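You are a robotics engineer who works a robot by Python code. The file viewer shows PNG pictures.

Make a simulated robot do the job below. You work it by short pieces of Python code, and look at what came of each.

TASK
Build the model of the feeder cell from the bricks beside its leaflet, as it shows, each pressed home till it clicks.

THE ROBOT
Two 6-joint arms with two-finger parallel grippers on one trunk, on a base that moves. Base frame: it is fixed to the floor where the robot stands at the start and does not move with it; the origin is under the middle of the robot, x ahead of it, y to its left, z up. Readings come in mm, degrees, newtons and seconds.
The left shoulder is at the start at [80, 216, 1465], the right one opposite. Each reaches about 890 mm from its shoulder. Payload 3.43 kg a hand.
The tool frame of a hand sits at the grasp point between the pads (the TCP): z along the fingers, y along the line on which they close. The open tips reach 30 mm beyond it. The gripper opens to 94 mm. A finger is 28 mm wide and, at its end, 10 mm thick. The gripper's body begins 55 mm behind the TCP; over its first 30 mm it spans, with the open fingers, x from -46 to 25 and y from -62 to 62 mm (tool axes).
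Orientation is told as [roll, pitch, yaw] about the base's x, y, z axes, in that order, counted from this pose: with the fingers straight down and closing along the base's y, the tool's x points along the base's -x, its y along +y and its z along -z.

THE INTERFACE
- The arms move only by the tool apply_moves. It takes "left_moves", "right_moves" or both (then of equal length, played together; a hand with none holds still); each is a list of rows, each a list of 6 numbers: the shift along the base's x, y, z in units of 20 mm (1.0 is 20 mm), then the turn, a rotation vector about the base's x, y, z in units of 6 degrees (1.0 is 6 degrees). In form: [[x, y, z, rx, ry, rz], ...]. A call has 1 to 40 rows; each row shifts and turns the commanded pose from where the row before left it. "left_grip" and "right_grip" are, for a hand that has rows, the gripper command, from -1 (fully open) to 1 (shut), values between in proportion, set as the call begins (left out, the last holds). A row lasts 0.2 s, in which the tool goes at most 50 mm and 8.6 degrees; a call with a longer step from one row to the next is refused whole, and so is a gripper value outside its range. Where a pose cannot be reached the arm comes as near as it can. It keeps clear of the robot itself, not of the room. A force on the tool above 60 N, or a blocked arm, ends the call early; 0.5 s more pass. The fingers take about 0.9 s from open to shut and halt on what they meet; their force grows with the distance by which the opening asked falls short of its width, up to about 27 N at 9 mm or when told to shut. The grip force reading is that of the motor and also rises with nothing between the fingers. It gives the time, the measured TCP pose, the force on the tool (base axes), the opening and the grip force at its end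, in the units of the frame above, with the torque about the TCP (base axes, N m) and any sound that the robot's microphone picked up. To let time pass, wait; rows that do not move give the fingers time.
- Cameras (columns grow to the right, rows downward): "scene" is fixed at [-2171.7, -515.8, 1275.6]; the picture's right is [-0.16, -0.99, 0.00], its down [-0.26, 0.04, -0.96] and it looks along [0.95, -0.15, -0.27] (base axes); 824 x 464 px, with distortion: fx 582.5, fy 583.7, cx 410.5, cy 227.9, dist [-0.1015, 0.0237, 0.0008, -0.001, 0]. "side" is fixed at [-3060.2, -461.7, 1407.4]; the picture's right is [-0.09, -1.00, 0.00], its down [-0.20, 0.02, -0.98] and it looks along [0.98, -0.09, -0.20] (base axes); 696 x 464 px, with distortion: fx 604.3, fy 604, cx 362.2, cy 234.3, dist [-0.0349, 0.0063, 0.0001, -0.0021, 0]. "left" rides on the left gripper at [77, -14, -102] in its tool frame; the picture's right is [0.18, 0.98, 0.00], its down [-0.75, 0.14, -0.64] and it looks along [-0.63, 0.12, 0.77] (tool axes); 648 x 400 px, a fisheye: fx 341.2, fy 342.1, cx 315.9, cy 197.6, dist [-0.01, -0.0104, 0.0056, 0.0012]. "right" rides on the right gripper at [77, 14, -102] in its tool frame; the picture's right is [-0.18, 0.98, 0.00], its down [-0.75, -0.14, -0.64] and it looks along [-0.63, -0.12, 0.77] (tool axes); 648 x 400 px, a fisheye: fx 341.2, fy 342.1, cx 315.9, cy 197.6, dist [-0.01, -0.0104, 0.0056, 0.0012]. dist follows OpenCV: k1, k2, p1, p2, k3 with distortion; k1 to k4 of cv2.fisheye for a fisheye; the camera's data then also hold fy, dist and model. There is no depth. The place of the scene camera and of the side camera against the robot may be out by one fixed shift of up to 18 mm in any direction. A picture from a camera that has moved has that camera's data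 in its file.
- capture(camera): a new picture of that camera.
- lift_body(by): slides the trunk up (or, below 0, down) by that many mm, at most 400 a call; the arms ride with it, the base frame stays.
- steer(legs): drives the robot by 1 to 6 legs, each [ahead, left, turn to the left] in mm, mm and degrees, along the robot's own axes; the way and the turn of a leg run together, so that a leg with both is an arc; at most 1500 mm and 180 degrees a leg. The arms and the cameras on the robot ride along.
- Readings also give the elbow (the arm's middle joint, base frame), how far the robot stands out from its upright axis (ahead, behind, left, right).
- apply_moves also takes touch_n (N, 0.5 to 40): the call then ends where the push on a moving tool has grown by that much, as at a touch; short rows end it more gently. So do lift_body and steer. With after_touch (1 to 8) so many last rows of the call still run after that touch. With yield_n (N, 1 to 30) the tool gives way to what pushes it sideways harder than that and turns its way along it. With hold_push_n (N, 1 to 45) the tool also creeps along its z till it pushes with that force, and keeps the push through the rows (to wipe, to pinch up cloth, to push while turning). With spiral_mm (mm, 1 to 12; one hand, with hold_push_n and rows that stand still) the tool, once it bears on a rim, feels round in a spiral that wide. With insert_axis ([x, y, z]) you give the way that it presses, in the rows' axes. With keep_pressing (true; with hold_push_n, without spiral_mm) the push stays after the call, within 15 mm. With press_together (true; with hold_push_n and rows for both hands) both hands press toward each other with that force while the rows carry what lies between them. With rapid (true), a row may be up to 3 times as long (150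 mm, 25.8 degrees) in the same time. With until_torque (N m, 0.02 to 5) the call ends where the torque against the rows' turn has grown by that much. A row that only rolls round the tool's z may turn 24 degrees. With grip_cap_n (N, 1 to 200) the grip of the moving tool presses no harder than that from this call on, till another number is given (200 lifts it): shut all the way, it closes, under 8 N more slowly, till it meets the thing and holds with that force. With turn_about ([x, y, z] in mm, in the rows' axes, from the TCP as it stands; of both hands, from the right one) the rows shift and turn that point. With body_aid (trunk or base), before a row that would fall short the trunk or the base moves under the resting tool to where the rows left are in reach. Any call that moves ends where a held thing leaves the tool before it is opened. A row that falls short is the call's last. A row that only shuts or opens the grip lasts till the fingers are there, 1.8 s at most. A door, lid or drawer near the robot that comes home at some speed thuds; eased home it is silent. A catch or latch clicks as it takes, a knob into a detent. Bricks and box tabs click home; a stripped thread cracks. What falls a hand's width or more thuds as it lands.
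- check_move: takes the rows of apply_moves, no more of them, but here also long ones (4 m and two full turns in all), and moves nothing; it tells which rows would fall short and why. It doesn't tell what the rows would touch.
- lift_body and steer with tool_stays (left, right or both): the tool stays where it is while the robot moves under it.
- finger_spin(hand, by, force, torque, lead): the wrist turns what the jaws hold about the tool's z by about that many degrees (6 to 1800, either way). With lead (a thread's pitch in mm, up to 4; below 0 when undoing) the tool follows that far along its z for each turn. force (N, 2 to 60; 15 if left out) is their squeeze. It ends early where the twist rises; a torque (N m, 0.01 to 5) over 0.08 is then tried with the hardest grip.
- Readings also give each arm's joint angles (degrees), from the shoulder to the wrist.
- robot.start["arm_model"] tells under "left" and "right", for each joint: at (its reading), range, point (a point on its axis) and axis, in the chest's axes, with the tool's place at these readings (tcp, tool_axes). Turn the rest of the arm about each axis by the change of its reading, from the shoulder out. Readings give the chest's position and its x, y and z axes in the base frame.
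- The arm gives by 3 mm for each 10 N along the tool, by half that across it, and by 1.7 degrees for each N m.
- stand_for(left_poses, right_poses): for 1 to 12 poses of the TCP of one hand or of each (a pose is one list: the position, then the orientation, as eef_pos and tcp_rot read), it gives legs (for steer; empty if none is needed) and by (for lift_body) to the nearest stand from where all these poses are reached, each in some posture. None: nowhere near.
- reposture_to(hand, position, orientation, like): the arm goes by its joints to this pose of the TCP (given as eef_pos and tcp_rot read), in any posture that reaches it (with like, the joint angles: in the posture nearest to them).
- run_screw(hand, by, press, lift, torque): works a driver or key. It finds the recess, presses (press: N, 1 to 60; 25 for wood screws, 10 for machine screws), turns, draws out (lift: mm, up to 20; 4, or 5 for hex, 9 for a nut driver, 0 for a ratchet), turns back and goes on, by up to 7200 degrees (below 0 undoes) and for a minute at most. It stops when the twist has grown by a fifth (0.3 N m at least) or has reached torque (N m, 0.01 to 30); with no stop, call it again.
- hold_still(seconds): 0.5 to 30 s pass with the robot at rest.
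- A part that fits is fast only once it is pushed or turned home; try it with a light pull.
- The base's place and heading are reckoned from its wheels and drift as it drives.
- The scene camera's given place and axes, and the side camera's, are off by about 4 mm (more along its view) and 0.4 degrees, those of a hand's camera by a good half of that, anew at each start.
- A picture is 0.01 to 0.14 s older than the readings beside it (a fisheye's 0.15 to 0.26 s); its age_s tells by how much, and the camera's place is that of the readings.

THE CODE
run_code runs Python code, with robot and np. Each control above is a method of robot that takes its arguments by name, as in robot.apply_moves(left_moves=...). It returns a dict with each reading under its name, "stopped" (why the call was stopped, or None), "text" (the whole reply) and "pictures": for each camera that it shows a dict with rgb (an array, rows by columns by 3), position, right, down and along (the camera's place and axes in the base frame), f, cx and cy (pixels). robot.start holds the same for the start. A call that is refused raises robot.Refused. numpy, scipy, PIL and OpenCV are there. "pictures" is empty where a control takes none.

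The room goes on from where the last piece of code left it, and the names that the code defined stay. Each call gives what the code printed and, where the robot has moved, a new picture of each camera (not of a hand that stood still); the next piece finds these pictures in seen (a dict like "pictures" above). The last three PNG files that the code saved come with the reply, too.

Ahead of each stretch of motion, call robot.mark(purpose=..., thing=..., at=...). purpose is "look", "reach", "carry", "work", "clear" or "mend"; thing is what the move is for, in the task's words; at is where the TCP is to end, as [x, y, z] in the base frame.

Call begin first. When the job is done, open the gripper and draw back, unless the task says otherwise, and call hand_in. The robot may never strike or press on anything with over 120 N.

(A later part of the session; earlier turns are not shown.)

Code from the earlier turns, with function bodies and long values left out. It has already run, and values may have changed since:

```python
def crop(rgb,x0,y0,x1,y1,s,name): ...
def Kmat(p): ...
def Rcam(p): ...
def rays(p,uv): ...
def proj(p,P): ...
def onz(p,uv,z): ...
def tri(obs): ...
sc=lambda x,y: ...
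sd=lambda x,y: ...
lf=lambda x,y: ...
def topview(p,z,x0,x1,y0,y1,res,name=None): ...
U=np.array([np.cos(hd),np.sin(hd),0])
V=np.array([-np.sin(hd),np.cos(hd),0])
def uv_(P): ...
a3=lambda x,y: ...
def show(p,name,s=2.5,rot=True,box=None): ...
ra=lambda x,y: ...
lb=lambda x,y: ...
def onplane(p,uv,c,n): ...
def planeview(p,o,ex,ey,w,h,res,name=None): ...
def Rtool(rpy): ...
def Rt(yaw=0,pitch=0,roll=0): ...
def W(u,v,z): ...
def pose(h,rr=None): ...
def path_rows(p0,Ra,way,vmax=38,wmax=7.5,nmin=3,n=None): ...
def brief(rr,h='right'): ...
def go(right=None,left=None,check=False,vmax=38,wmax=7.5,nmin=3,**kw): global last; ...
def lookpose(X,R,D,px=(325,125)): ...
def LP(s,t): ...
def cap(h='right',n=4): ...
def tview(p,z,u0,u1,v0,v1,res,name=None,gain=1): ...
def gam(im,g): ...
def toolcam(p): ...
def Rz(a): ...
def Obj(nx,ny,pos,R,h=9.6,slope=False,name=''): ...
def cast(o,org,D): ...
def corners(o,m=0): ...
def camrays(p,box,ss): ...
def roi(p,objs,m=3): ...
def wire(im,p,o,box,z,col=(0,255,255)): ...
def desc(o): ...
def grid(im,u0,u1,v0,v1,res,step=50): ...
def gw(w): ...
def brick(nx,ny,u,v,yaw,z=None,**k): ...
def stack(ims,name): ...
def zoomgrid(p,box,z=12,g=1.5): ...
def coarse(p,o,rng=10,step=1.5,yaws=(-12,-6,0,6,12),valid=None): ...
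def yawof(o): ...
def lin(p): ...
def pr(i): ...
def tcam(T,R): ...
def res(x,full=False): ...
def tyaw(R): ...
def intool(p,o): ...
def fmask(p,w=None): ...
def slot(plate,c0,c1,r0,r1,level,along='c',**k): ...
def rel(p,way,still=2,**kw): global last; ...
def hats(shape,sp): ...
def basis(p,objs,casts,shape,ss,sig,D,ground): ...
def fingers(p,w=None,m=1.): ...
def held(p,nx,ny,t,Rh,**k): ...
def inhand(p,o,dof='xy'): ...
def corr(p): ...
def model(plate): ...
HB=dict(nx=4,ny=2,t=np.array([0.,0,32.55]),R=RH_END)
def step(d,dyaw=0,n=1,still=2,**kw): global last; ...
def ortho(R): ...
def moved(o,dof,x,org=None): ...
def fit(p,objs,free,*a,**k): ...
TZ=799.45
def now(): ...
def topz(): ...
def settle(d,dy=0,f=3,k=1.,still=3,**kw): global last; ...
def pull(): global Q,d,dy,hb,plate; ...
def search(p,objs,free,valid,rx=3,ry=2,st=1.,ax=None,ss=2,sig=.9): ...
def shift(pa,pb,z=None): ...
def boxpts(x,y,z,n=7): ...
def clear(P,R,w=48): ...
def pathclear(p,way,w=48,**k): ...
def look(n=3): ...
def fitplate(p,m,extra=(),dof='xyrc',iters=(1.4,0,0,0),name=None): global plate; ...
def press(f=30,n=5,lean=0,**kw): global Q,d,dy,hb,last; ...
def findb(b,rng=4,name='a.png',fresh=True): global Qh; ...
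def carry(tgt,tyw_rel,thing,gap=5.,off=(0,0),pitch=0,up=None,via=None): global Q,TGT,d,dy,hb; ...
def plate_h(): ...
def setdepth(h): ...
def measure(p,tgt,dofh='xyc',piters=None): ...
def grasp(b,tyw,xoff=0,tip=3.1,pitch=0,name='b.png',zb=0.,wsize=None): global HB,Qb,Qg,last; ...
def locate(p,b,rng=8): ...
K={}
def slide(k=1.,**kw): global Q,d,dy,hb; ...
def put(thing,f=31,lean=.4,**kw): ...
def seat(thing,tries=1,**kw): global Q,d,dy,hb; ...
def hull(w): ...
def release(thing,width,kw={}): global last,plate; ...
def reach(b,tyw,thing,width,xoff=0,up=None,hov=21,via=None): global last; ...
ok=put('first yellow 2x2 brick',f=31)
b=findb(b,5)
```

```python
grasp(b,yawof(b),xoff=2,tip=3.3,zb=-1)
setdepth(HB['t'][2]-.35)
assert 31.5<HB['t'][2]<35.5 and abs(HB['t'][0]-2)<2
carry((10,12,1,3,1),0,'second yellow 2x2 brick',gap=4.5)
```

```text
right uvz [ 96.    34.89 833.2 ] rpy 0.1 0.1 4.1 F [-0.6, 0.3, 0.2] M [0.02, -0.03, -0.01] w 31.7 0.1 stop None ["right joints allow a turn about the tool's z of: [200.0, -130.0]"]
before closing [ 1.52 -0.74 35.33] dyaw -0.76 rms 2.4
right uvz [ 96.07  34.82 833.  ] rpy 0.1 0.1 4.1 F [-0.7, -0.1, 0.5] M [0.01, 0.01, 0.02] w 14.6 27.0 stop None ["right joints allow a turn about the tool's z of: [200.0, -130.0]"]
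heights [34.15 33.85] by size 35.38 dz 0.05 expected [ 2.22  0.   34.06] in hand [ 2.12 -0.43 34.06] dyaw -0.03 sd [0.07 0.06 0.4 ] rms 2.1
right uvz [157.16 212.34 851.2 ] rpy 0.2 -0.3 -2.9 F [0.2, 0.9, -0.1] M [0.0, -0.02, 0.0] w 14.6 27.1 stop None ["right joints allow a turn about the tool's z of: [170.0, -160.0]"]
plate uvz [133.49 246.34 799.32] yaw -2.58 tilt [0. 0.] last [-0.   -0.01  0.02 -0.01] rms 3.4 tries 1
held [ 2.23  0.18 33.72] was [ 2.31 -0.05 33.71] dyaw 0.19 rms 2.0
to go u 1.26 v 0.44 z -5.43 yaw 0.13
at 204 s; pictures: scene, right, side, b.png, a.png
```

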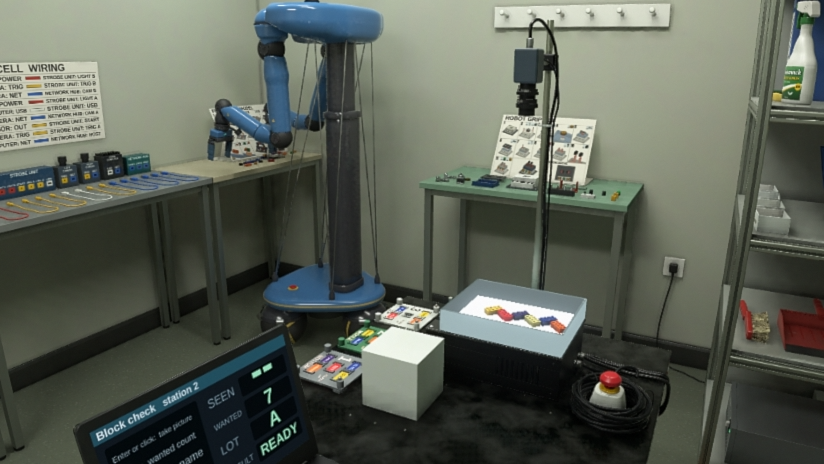

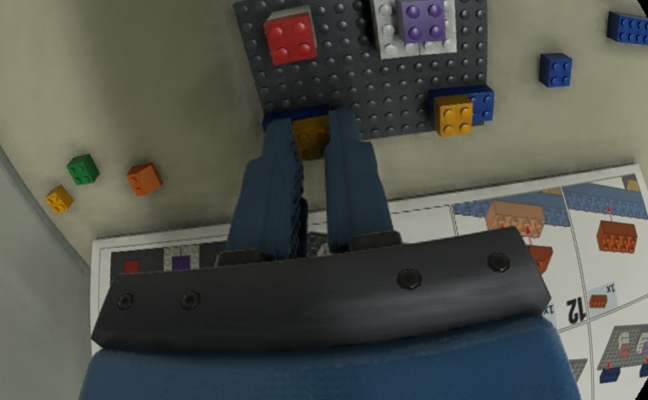

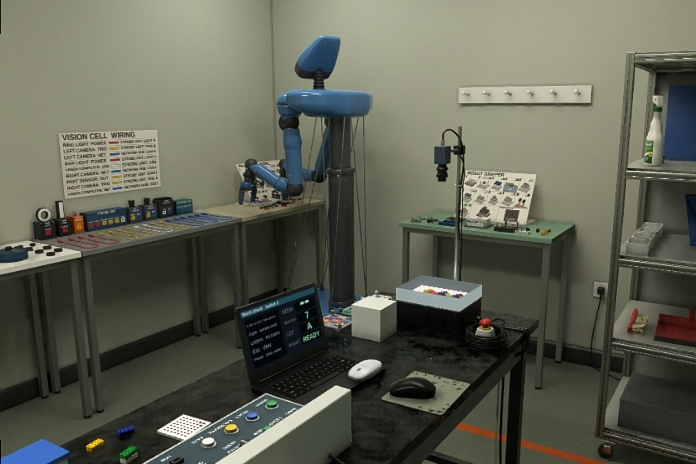

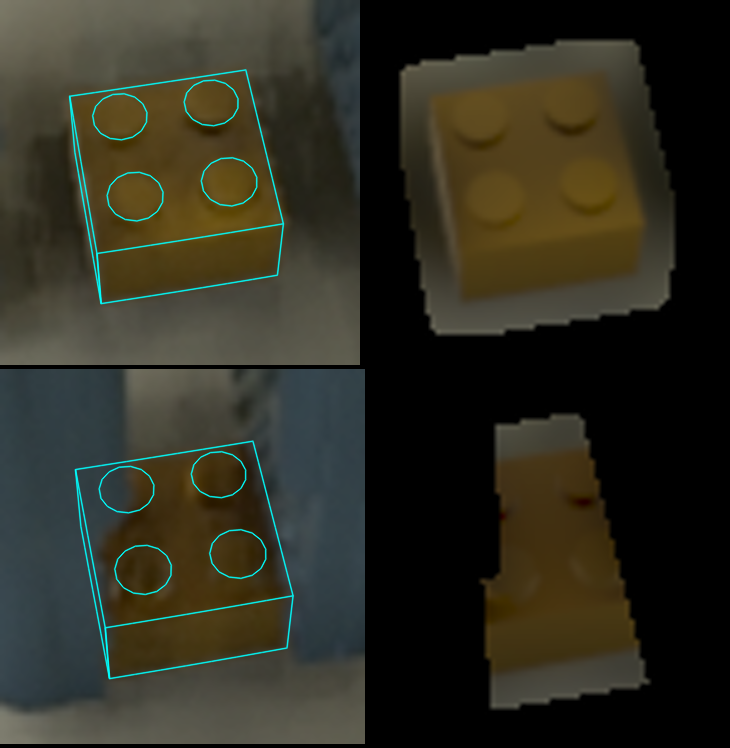

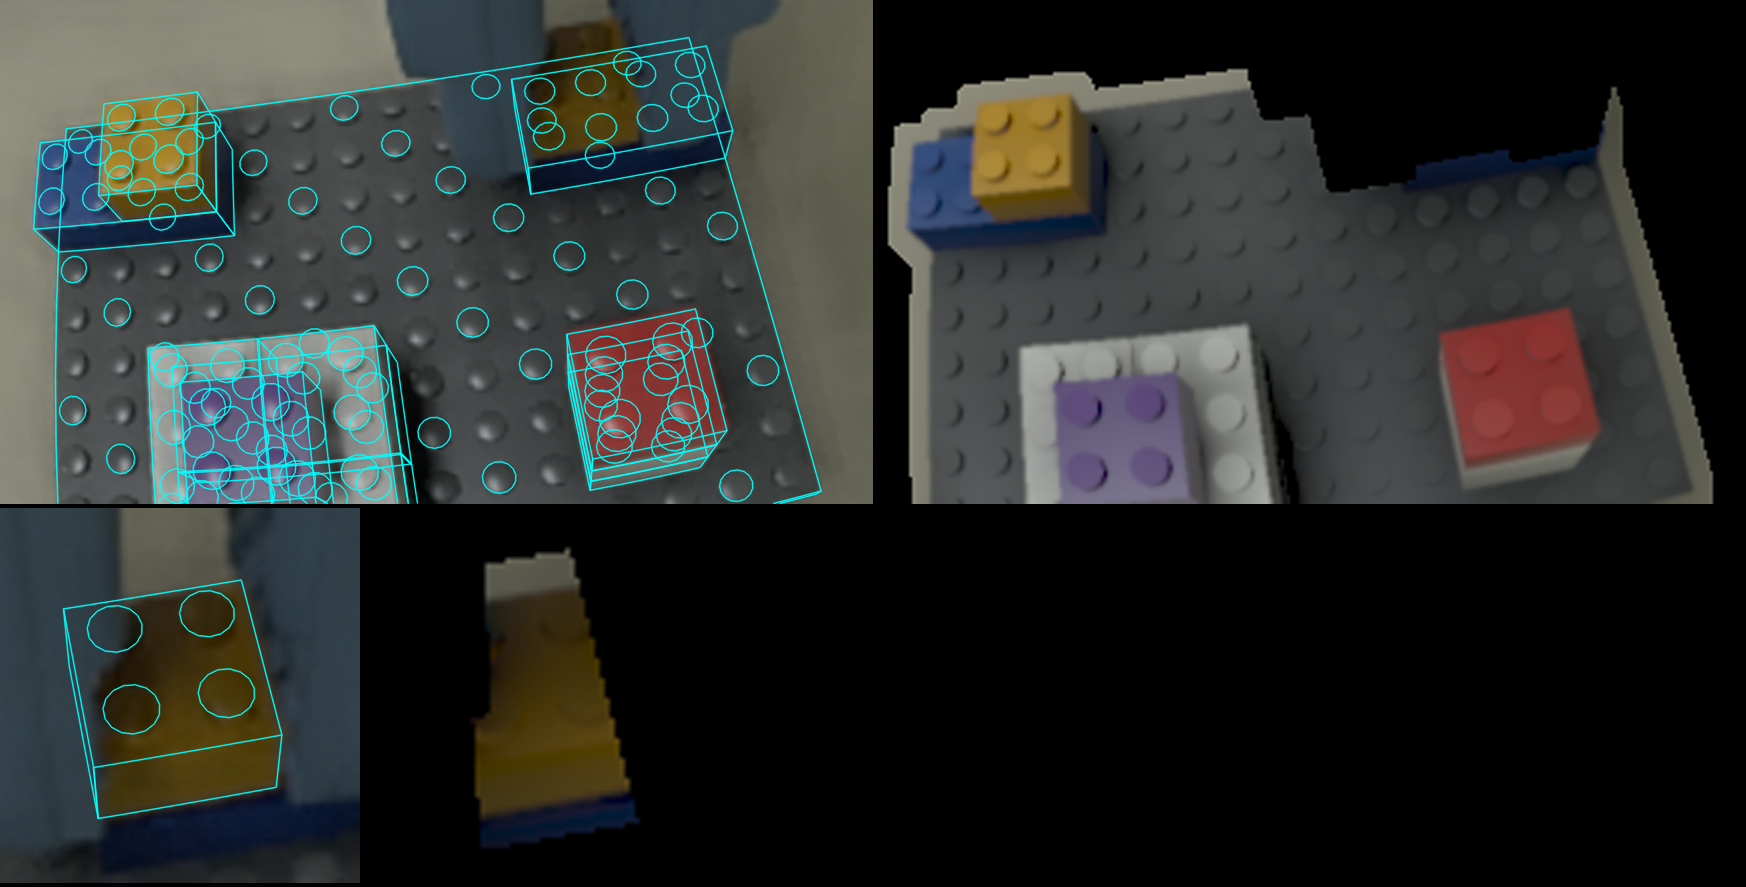

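```python
ok=put('second yellow 2x2 brick',f=31); print(ok)
```

```text
right uvz [157.92 212.67 849.5 ] rpy 0.2 -0.2 -2.9 F [0.2, 0.0, 0.1] M [0.0, 0.01, 0.0] w 14.6 26.7 stop None ["right joints allow a turn about the tool's z of: [170.0, -160.0]"]
right uvz [157.73 211.77 848.1 ] rpy 0.2 -0.2 -2.9 F [-0.2, -0.8, 4.5] M [-0.05, 0.02, -0.01] w 14.6 27.0 stop None ["right joints allow a turn about the tool's z of: [170.0, -160.0]"]
plate uvz [133.04 246.07 800.12] yaw -2.40 tilt [0. 0.] last [ 0.   -0.   -0.01 -0.01] rms 3.6 tries 1
held [ 2.24  0.19 33.71] was [ 2.31 -0.05 33.71] dyaw 0.27 rms 2.0
to go u -0.31 v 0.24 z -0.85 yaw 0.43
right uvz [159.46 212.47 845.  ] rpy -0.2 0.0 -2.7 F [-2.2, -2.9, 28.6] M [-0.15, 0.06, 0.05] w 15.0 26.6 stop None ["right joints allow a turn about the tool's z of: [170.0, -160.0]", 'heard: click']
right uvz [159.6  212.45 845.  ] rpy -0.2 0.1 -2.7 F [-0.1, 0.1, 0.3] M [-0.01, -0.04, -0.01] w 14.4 27.3 stop None ["right joints allow a turn about the tool's z of: [170.0, -160.0]"]
plate uvz [133.45 245.87 799.47] yaw -2.39 tilt [0. 0.] last [ 0.    0.   -0.01 -0.  ] rms 3.7 tries 1
held [ 2.12 -0.23 33.71] was [ 2.31 -0.05 33.71] dyaw 0.15 rms 2.1
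to go u -0.62 v 0.21 z 1.04 yaw 0.27
CLICK
True
at 208 s; pictures: scene, right, side, a.png
```

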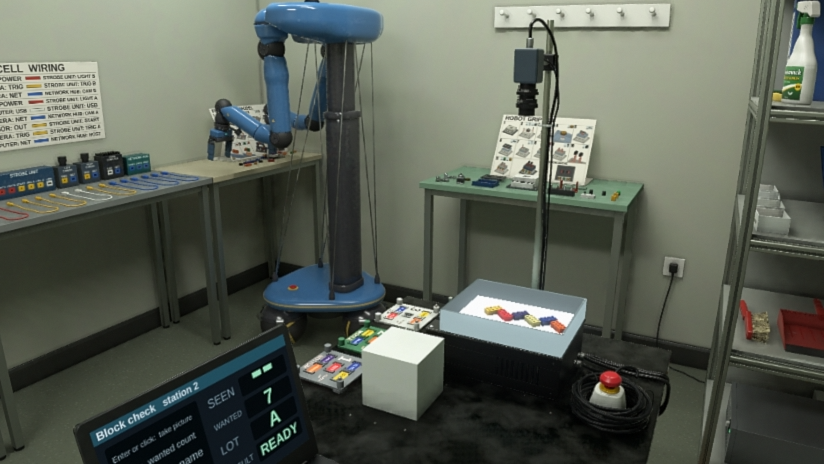

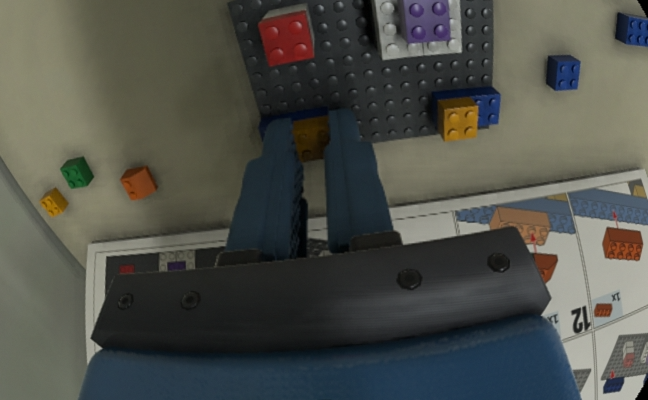

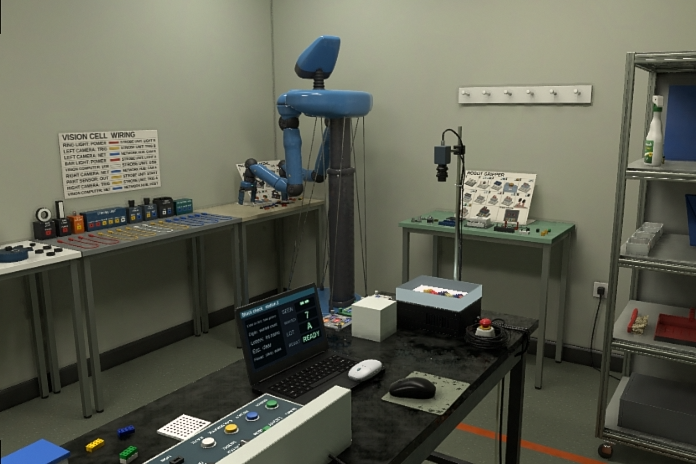

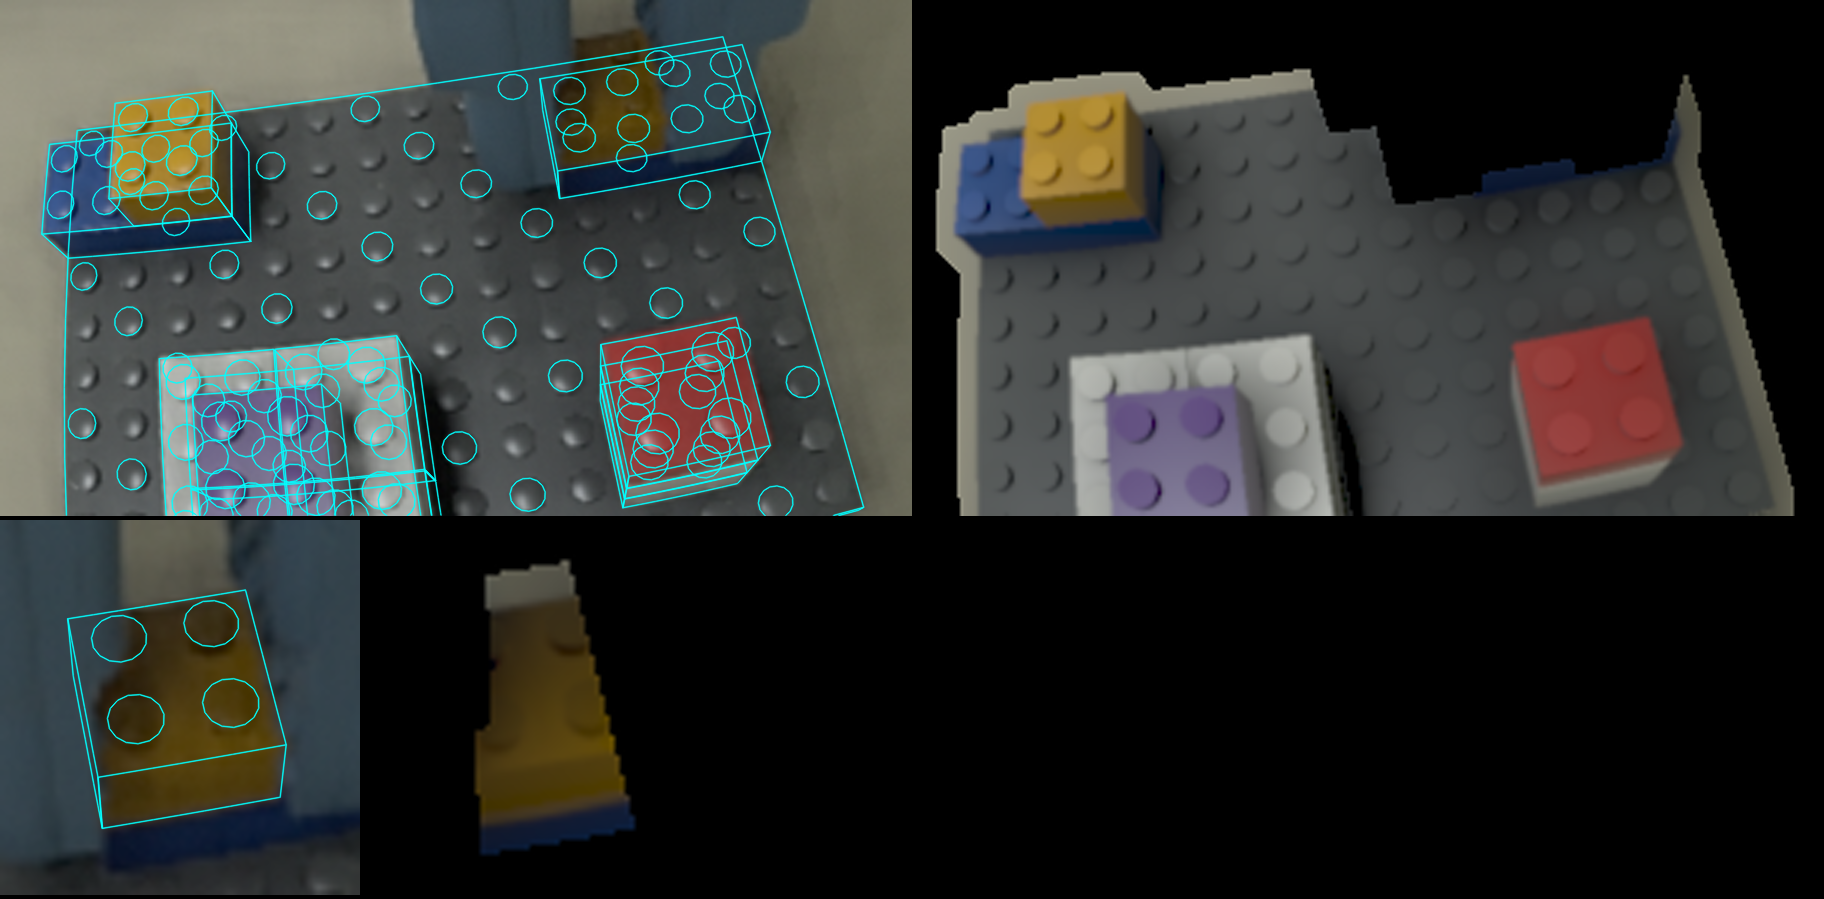

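```python
release('second yellow 2x2 brick',27)
b=K['k2']
reach(b,yawof(b),'first black 2x2 brick',31,xoff=2)
b=findb(b,5)
```

```text
right uvz [158.08 213.43 846.2 ] rpy -0.2 0.1 -2.7 F [-0.1, 0.2, -0.2] M [0.01, 0.01, 0.0] w 26.9 0.1 stop None ["right joints allow a turn about the tool's z of: [170.0, -160.0]"]
right uvz [ 94.18 384.58 853.7 ] rpy 0.1 -0.3 3.7 F [-0.3, 0.1, 0.3] M [-0.01, 0.01, -0.01] w 30.8 0.0 stop None ["right joints allow a turn about the tool's z of: [150.0, -180.0]"]
brick uvz [ 91.25 384.37 799.45] yaw 3.31 tilt [0. 0.] | free depth uvz [ 91.4  384.35 799.11] yaw 3.29 tilt [0. 0.] rms 1.5 tp [ 94.27 383.57 853.61]
at 211 s; pictures: scene, right, side, a.png
```

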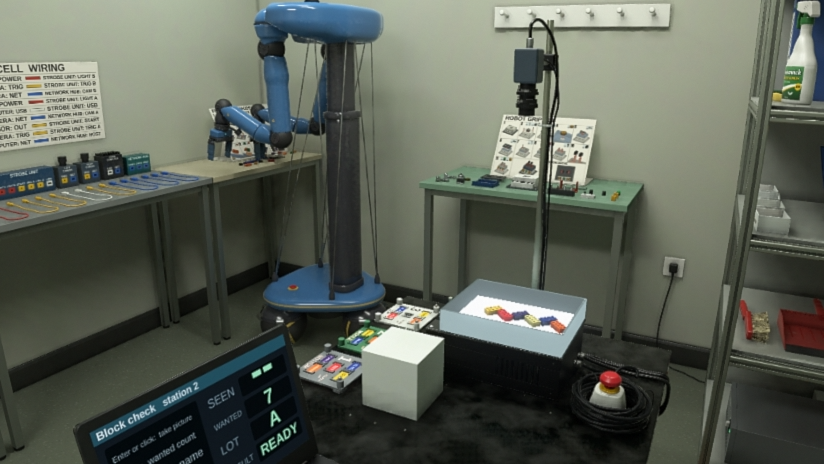

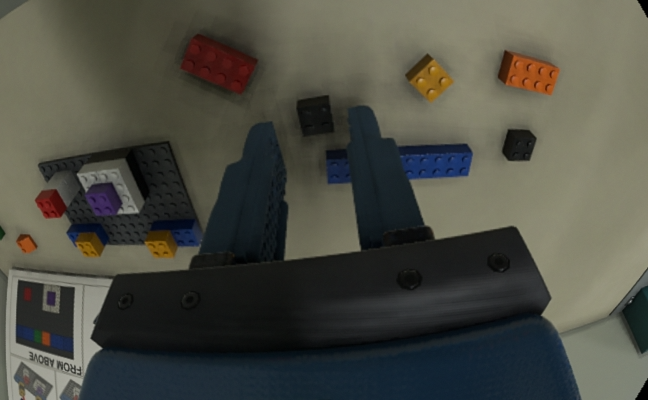

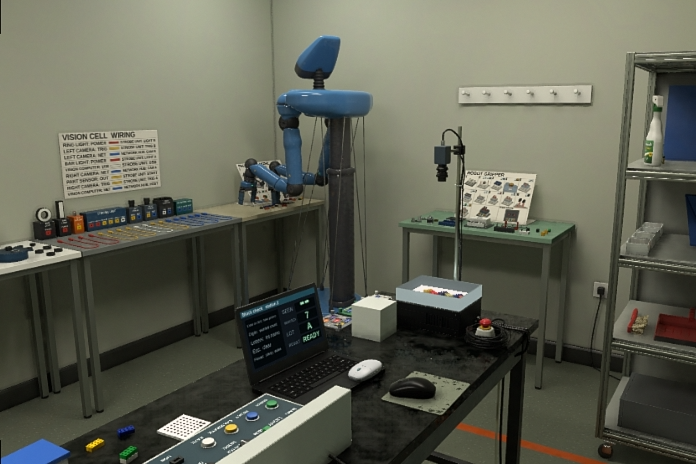

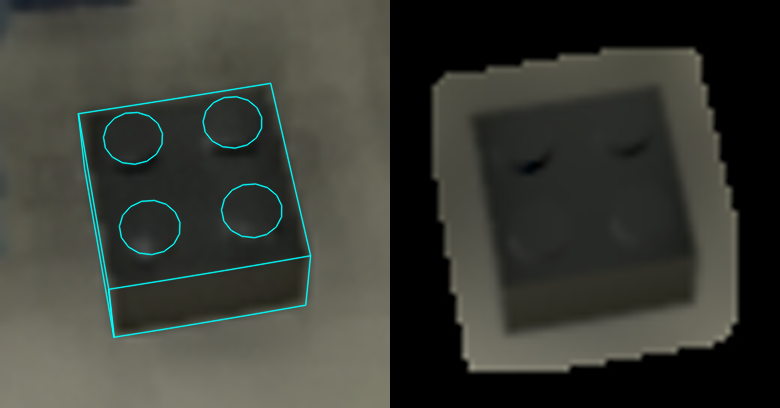

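```python
rc=uv_(onz(Qh,[(243,94),(256,68)],TZ+9.6)); print(rc)
for k in ('y3','orange','k1','beam'):
    try: K[k]=locate(Qh,K[k],3); print(k,desc(K[k]))
    except Exception as e: print(k,e)
assert rc[:,0].max()<77.5
grasp(b,yawof(b),xoff=2,tip=3.3,zb=0)
setdepth(HB['t'][2]-.4)
assert 31.5<HB['t'][2]<35.5 and abs(HB['t'][0]-2)<2
carry((2,4,1,3,2),0,'first black 2x2 brick',gap=4.5)
```

```text
[[ 73.14 353.12 809.05]
 [ 61.7  361.58 809.05]]
uvz [ 76.   440.33 799.45] yaw 43.56 tilt [0. 0.] rms 2.9
y3 uvz [ 76.   440.33 799.45] yaw 43.56 tilt [0. 0.]
uvz [ 73.13 497.25 799.45] yaw -10.10 tilt [0. 0.] rms 3.2
orange uvz [ 73.13 497.25 799.45] yaw -10.10 tilt [0. 0.]
uvz [117.97 499.68 799.45] yaw -3.94 tilt [0. 0.] rms 1.9
k1 uvz [117.97 499.68 799.45] yaw -3.94 tilt [0. 0.]
uvz [123.93 426.47 799.45] yaw -2.47 tilt [0. 0.] rms 3.3
beam uvz [123.93 426.47 799.45] yaw -2.47 tilt [0. 0.]
right uvz [ 94.13 385.3  831.8 ] rpy 0.0 0.3 3.3 F [-0.5, -0.3, -0.3] M [-0.01, 0.04, -0.02] w 30.8 0.0 stop None ["right joints allow a turn about the tool's z of: [150.0, -180.0]"]
before closing [ 2.68 -0.1  32.9 ] dyaw -0.05 rms 1.5
right uvz [ 93.58 385.52 831.4 ] rpy 0.0 0.3 3.3 F [-0.8, -0.1, 0.6] M [0.01, -0.01, -0.01] w 15.1 26.9 stop None ["right joints allow a turn about the tool's z of: [150.0, -180.0]"]
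heights [32.09 32.4 ] by size 32.19 dz -0.70 expected [ 3.04  0.   32.24] in hand [ 1.7   0.46 32.24] dyaw -0.30 sd [0.12 0.08 0.2 ] rms 0.9
right uvz [160.75 276.54 859.9 ] rpy 0.2 -0.3 -2.5 F [0.9, 0.2, -0.6] M [0.02, 0.02, -0.02] w 15.1 26.9 stop None ["right joints allow a turn about the tool's z of: [160.0, -170.0]"]
plate uvz [133.4  246.01 798.86] yaw -2.39 tilt [0. 0.] last [ 0.01  0.   -0.03 -0.01] rms 2.6 tries 1
held [ 1.95 -0.88 31.84] was [ 1.92 -0.05 31.84] dyaw -0.19 rms 1.1
to go u -0.15 v 0.42 z -5.35 yaw 0.05
at 216 s; pictures: scene, right, side, b.png, a.png
```

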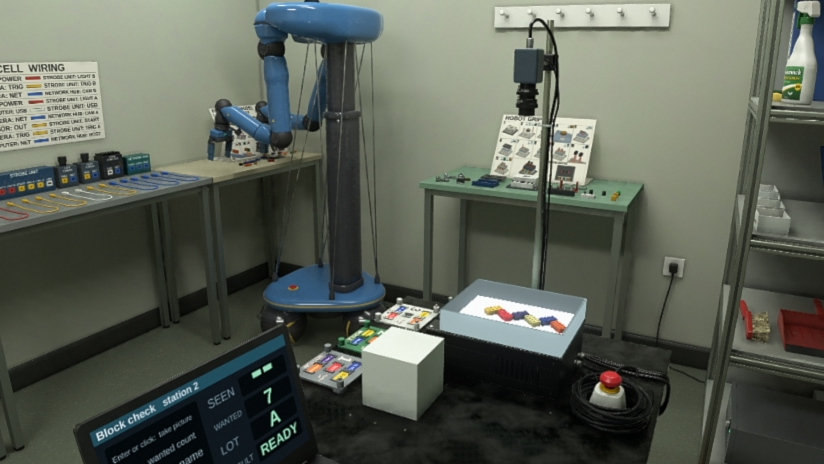

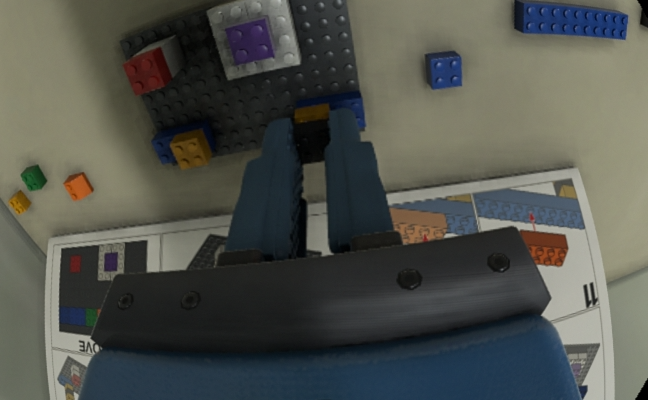

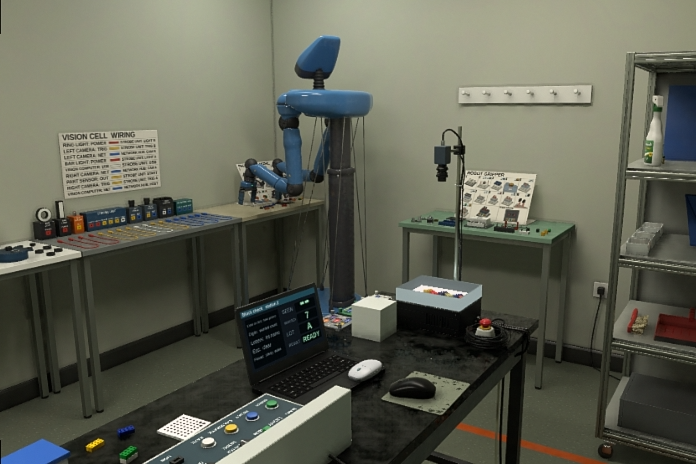

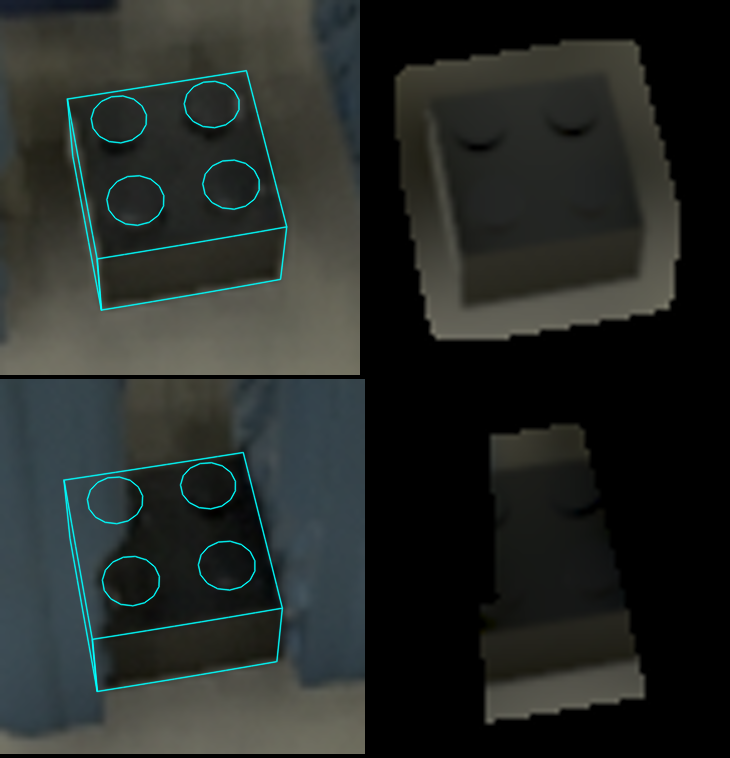

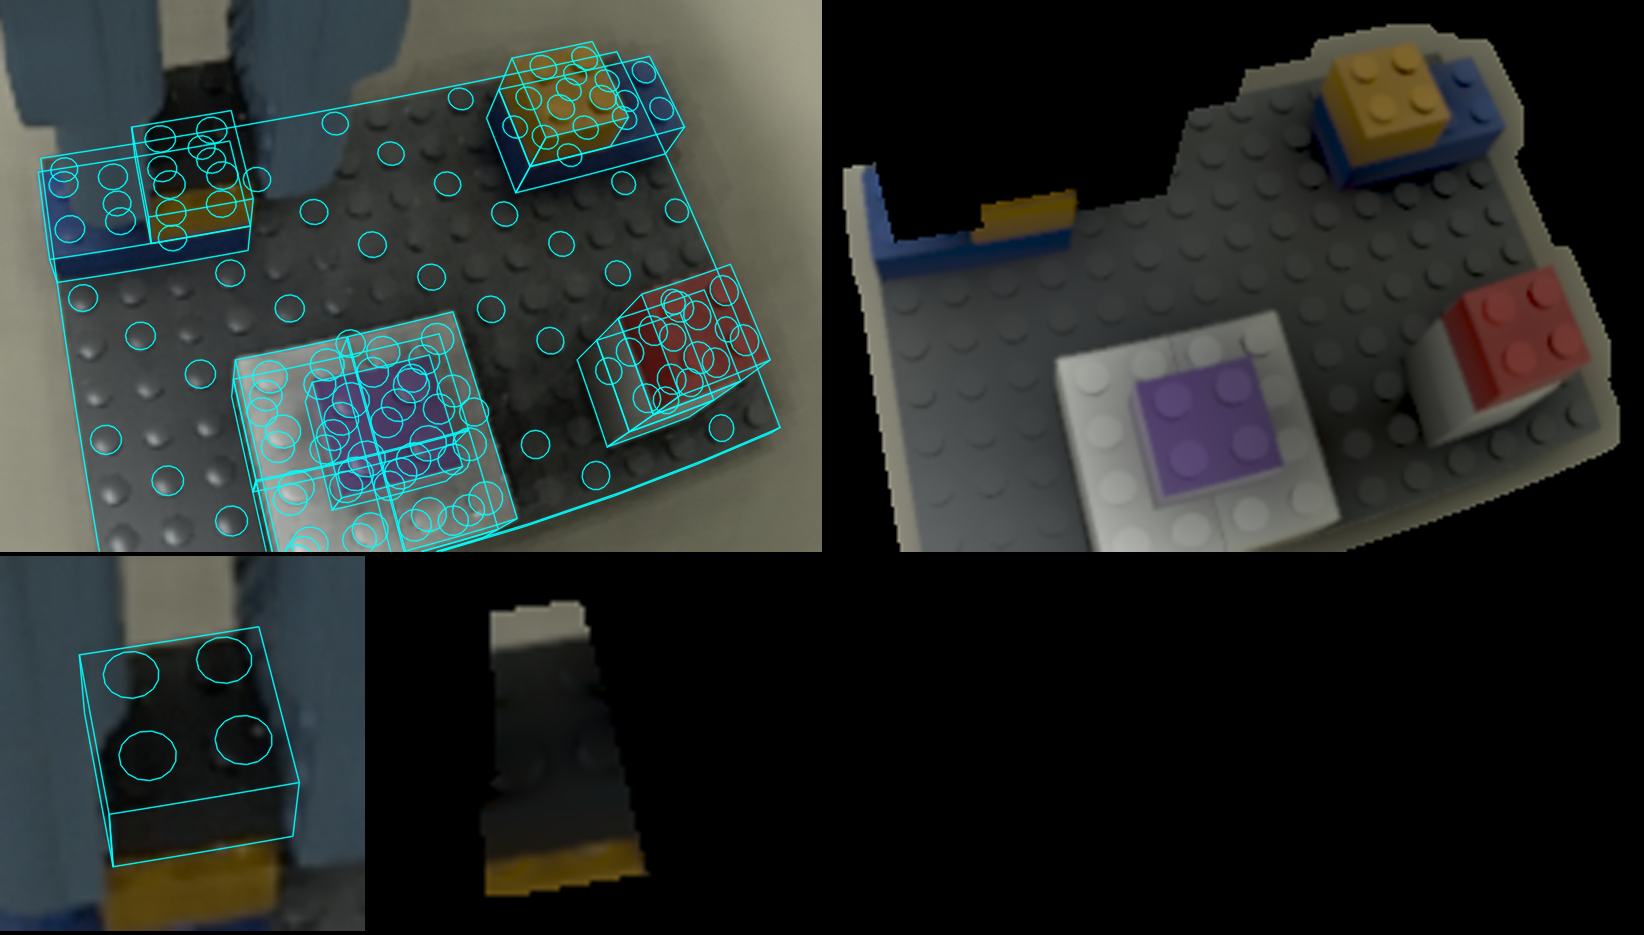

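```python
ok=put('first black 2x2 brick',f=31); print(ok)
```

```text
right uvz [160.03 277.63 856.7 ] rpy 0.2 -0.3 -2.5 F [-0.8, -0.6, 5.4] M [-0.1, 0.02, 0.03] w 15.1 27.2 stop None ["right joints allow a turn about the tool's z of: [160.0, -170.0]"]
plate uvz [133.04 246.26 800.45] yaw -2.26 tilt [0. 0.] last [ 0.01 -0.   -0.01 -0.  ] rms 2.4 tries 1
held [ 1.97 -0.28 31.84] was [ 1.92 -0.05 31.84] dyaw -0.04 rms 1.0
to go u -0.16 v -0.36 z -1.87 yaw 0.04
right uvz [160.48 275.57 855.7 ] rpy 0.1 -0.4 -2.4 F [-0.3, -0.2, 2.8] M [0.03, -0.02, 0.0] w 15.1 26.8 stop None ["right joints allow a turn about the tool's z of: [160.0, -170.0]"]
plate uvz [133.18 245.26 799.62] yaw -2.55 tilt [0. 0.] last [ 0.03 -0.01  0.03  0.  ] rms 2.5 tries 1
held [ 1.98 -0.8  31.84] was [ 1.92 -0.05 31.84] dyaw 0.14 rms 0.9
to go u 0.03 v 0.14 z -1.47 yaw -0.14
right uvz [160.44 274.65 853.6 ] rpy 0.1 -0.3 -2.5 F [-0.8, -5.3, 30.4] M [-0.15, 0.02, 0.03] w 15.1 27.4 stop None ["right joints allow a turn about the tool's z of: [160.0, -170.0]", 'heard: click']
right uvz [160.44 274.65 853.7 ] rpy 0.1 -0.3 -2.5 F [0.2, 0.5, 1.0] M [-0.01, -0.02, -0.01] w 15.1 26.8 stop None ["right joints allow a turn about the tool's z of: [160.0, -170.0]"]
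plate uvz [132.81 244.22 799.76] yaw -2.57 tilt [0. 0.] last [ 0.02 -0.01 -0.    0.01] rms 2.5 tries 1
held [ 1.93 -0.84 31.84] was [ 1.92 -0.05 31.84] dyaw -0.62 rms 0.9
to go u -0.02 v 0.10 z -0.16 yaw -0.13
CLICK
True
at 220 s; pictures: scene, right, side, a.png
```

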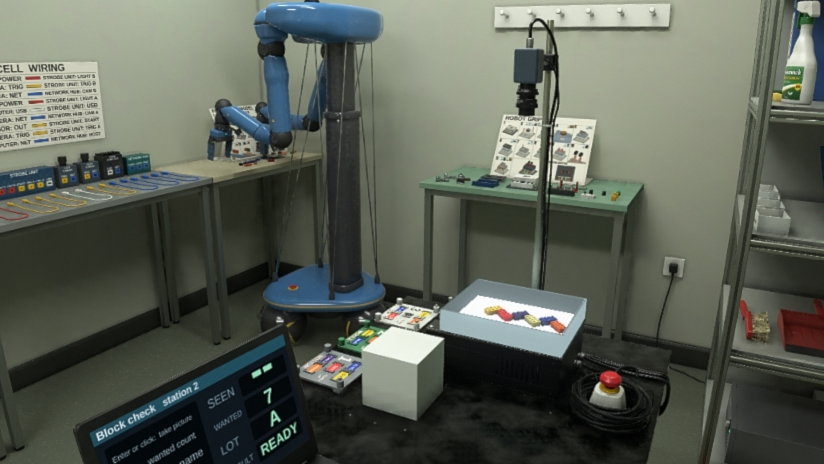

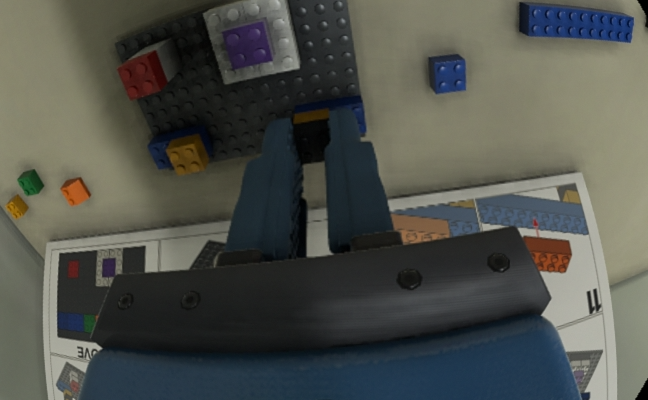

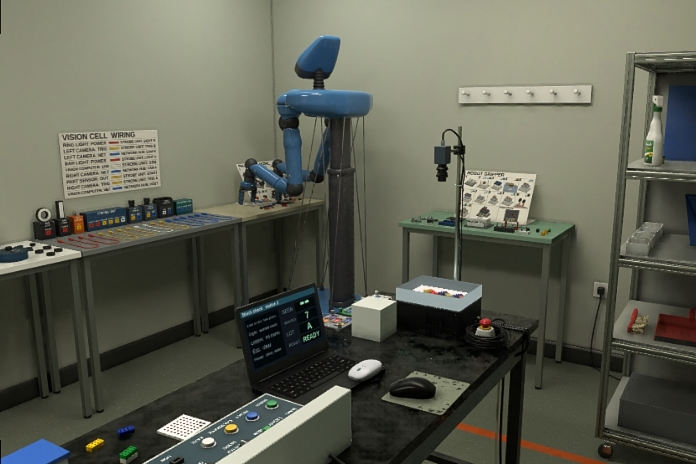

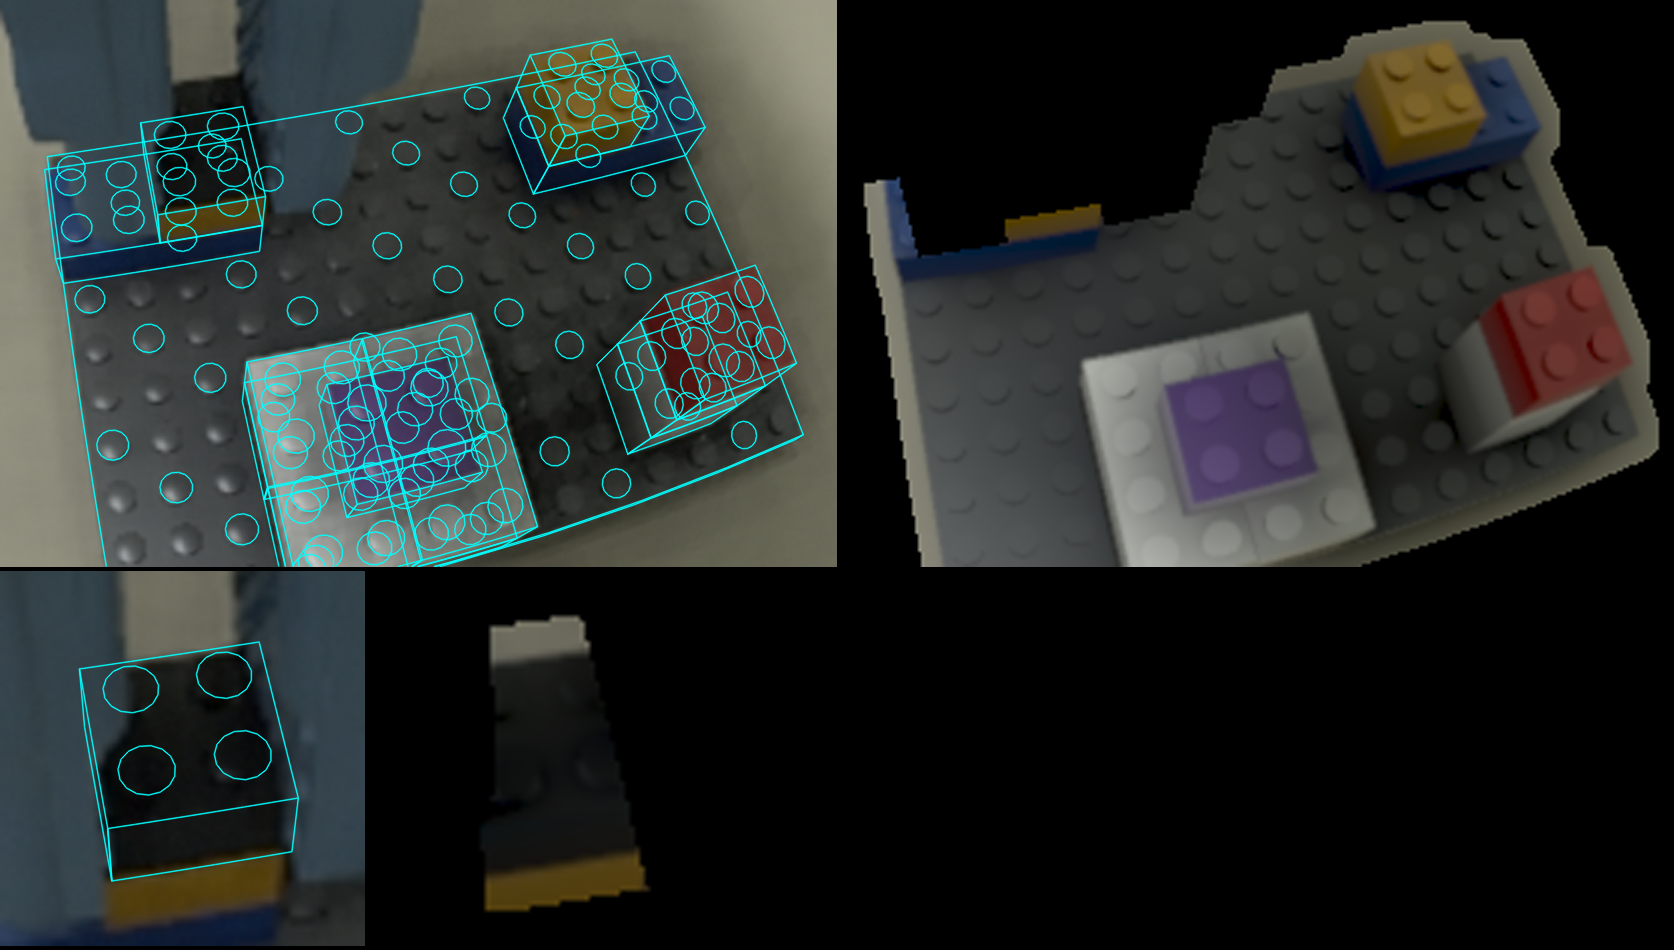

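```python
release('first black 2x2 brick',26)
b=K['k1']
reach(b,yawof(b),'second black 2x2 brick',30,xoff=2)
b=findb(b,5)
```

```text
right uvz [159.32 277.08 854.7 ] rpy 0.1 -0.3 -2.5 F [-0.3, 0.5, -0.2] M [0.0, -0.02, 0.01] w 26.1 0.0 stop None ["right joints allow a turn about the tool's z of: [160.0, -170.0]"]
right uvz [120.73 498.38 853.6 ] rpy 0.0 -0.1 -4.1 F [-0.3, 0.7, 0.3] M [0.03, -0.04, 0.01] w 30.1 0.0 stop None ["right joints allow a turn about the tool's z of: [130.0, -200.0]"]
brick uvz [117.31 499.43 799.45] yaw -4.47 tilt [0. 0.] | free depth uvz [117.66 499.33 798.64] yaw -4.53 tilt [0. 0.] rms 1.6 tp [120.74 498.37 853.58]
at 223 s; pictures: scene, right, side, a.png
```

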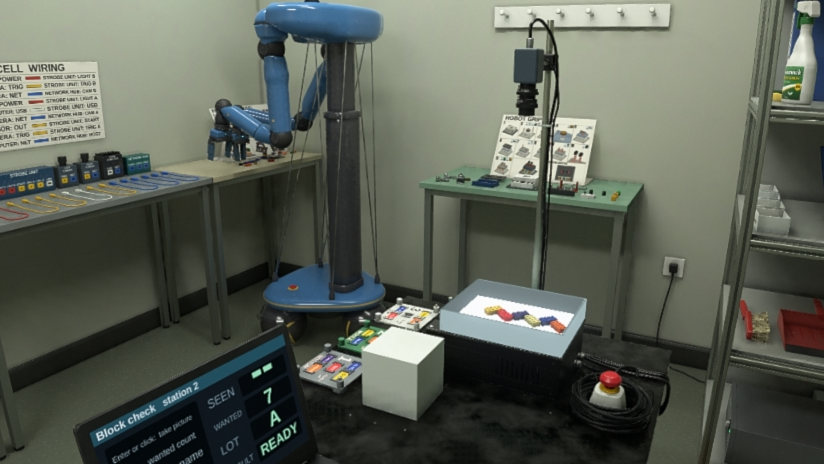

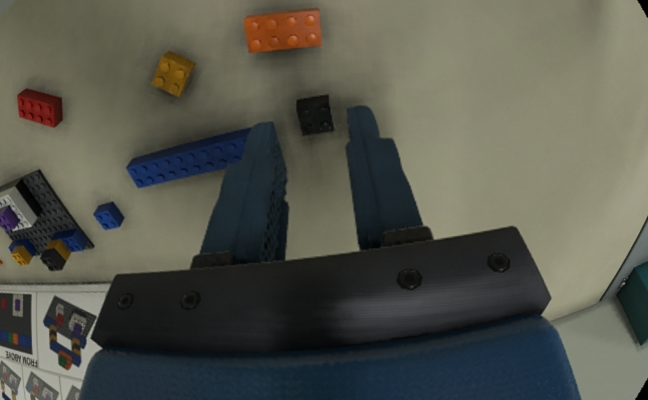

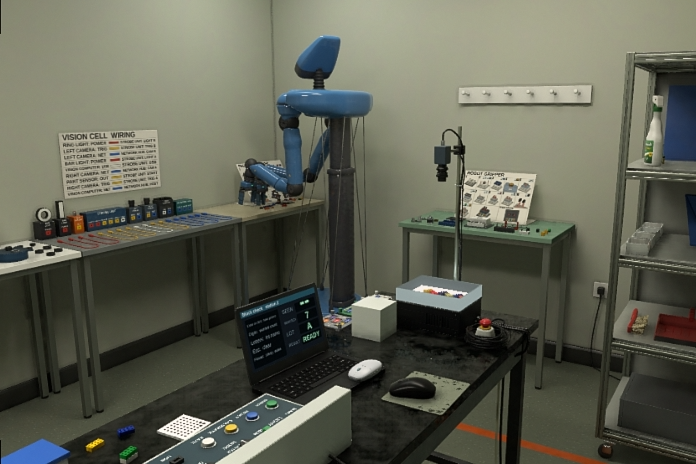

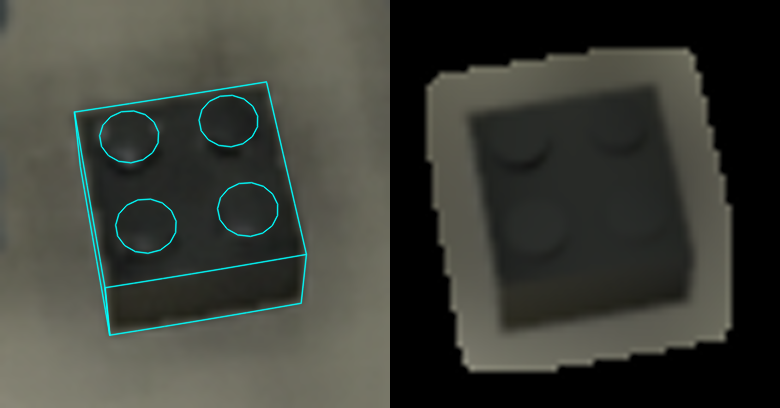

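```python
grasp(b,yawof(b),xoff=2,tip=3.3,zb=0)
setdepth(HB['t'][2]-.3)
assert 31.<HB['t'][2]<35.5 and abs(HB['t'][0]-2)<2.5
carry((10,12,1,3,2),0,'second black 2x2 brick',gap=4.5)
```

```text
right uvz [118.82 499.05 832.8 ] rpy 0.0 -0.1 -4.1 F [0.2, -0.1, -0.1] M [0.02, -0.02, 0.02] w 30.1 0.0 stop None ["right joints allow a turn about the tool's z of: [130.0, -200.0]"]
before closing [ 1.45 -0.   34.17] dyaw -0.21 rms 1.3
right uvz [118.89 499.61 832.7 ] rpy -0.2 0.2 -4.3 F [-0.8, 0.6, -0.4] M [0.04, 0.02, -0.01] w 14.6 27.0 stop None ["right joints allow a turn about the tool's z of: [130.0, -200.0]"]
heights [33.43 33.73] by size 33.57 dz -0.60 expected [ 1.77  0.   33.57] in hand [ 1.54 -0.12 33.57] dyaw -0.91 sd [0.13 0.12 0.19] rms 0.8
right uvz [158.06 211.01 859.  ] rpy 0.0 0.1 -2.9 F [-0.1, -1.4, -0.5] M [-0.01, -0.02, -0.03] w 14.6 26.2 stop None ["right joints allow a turn about the tool's z of: [170.0, -160.0]"]
plate uvz [132.79 246.04 798.6 ] yaw -2.53 tilt [0. 0.] last [-0.01  0.    0.02 -0.01] rms 3.7 tries 1
held [ 1.61 -0.36 33.27] was [ 1.7  -0.05 33.27] dyaw -0.16 rms 1.0
to go u -0.74 v 1.43 z -4.79 yaw 0.22
at 229 s; pictures: scene, right, side, b.png, a.png
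```

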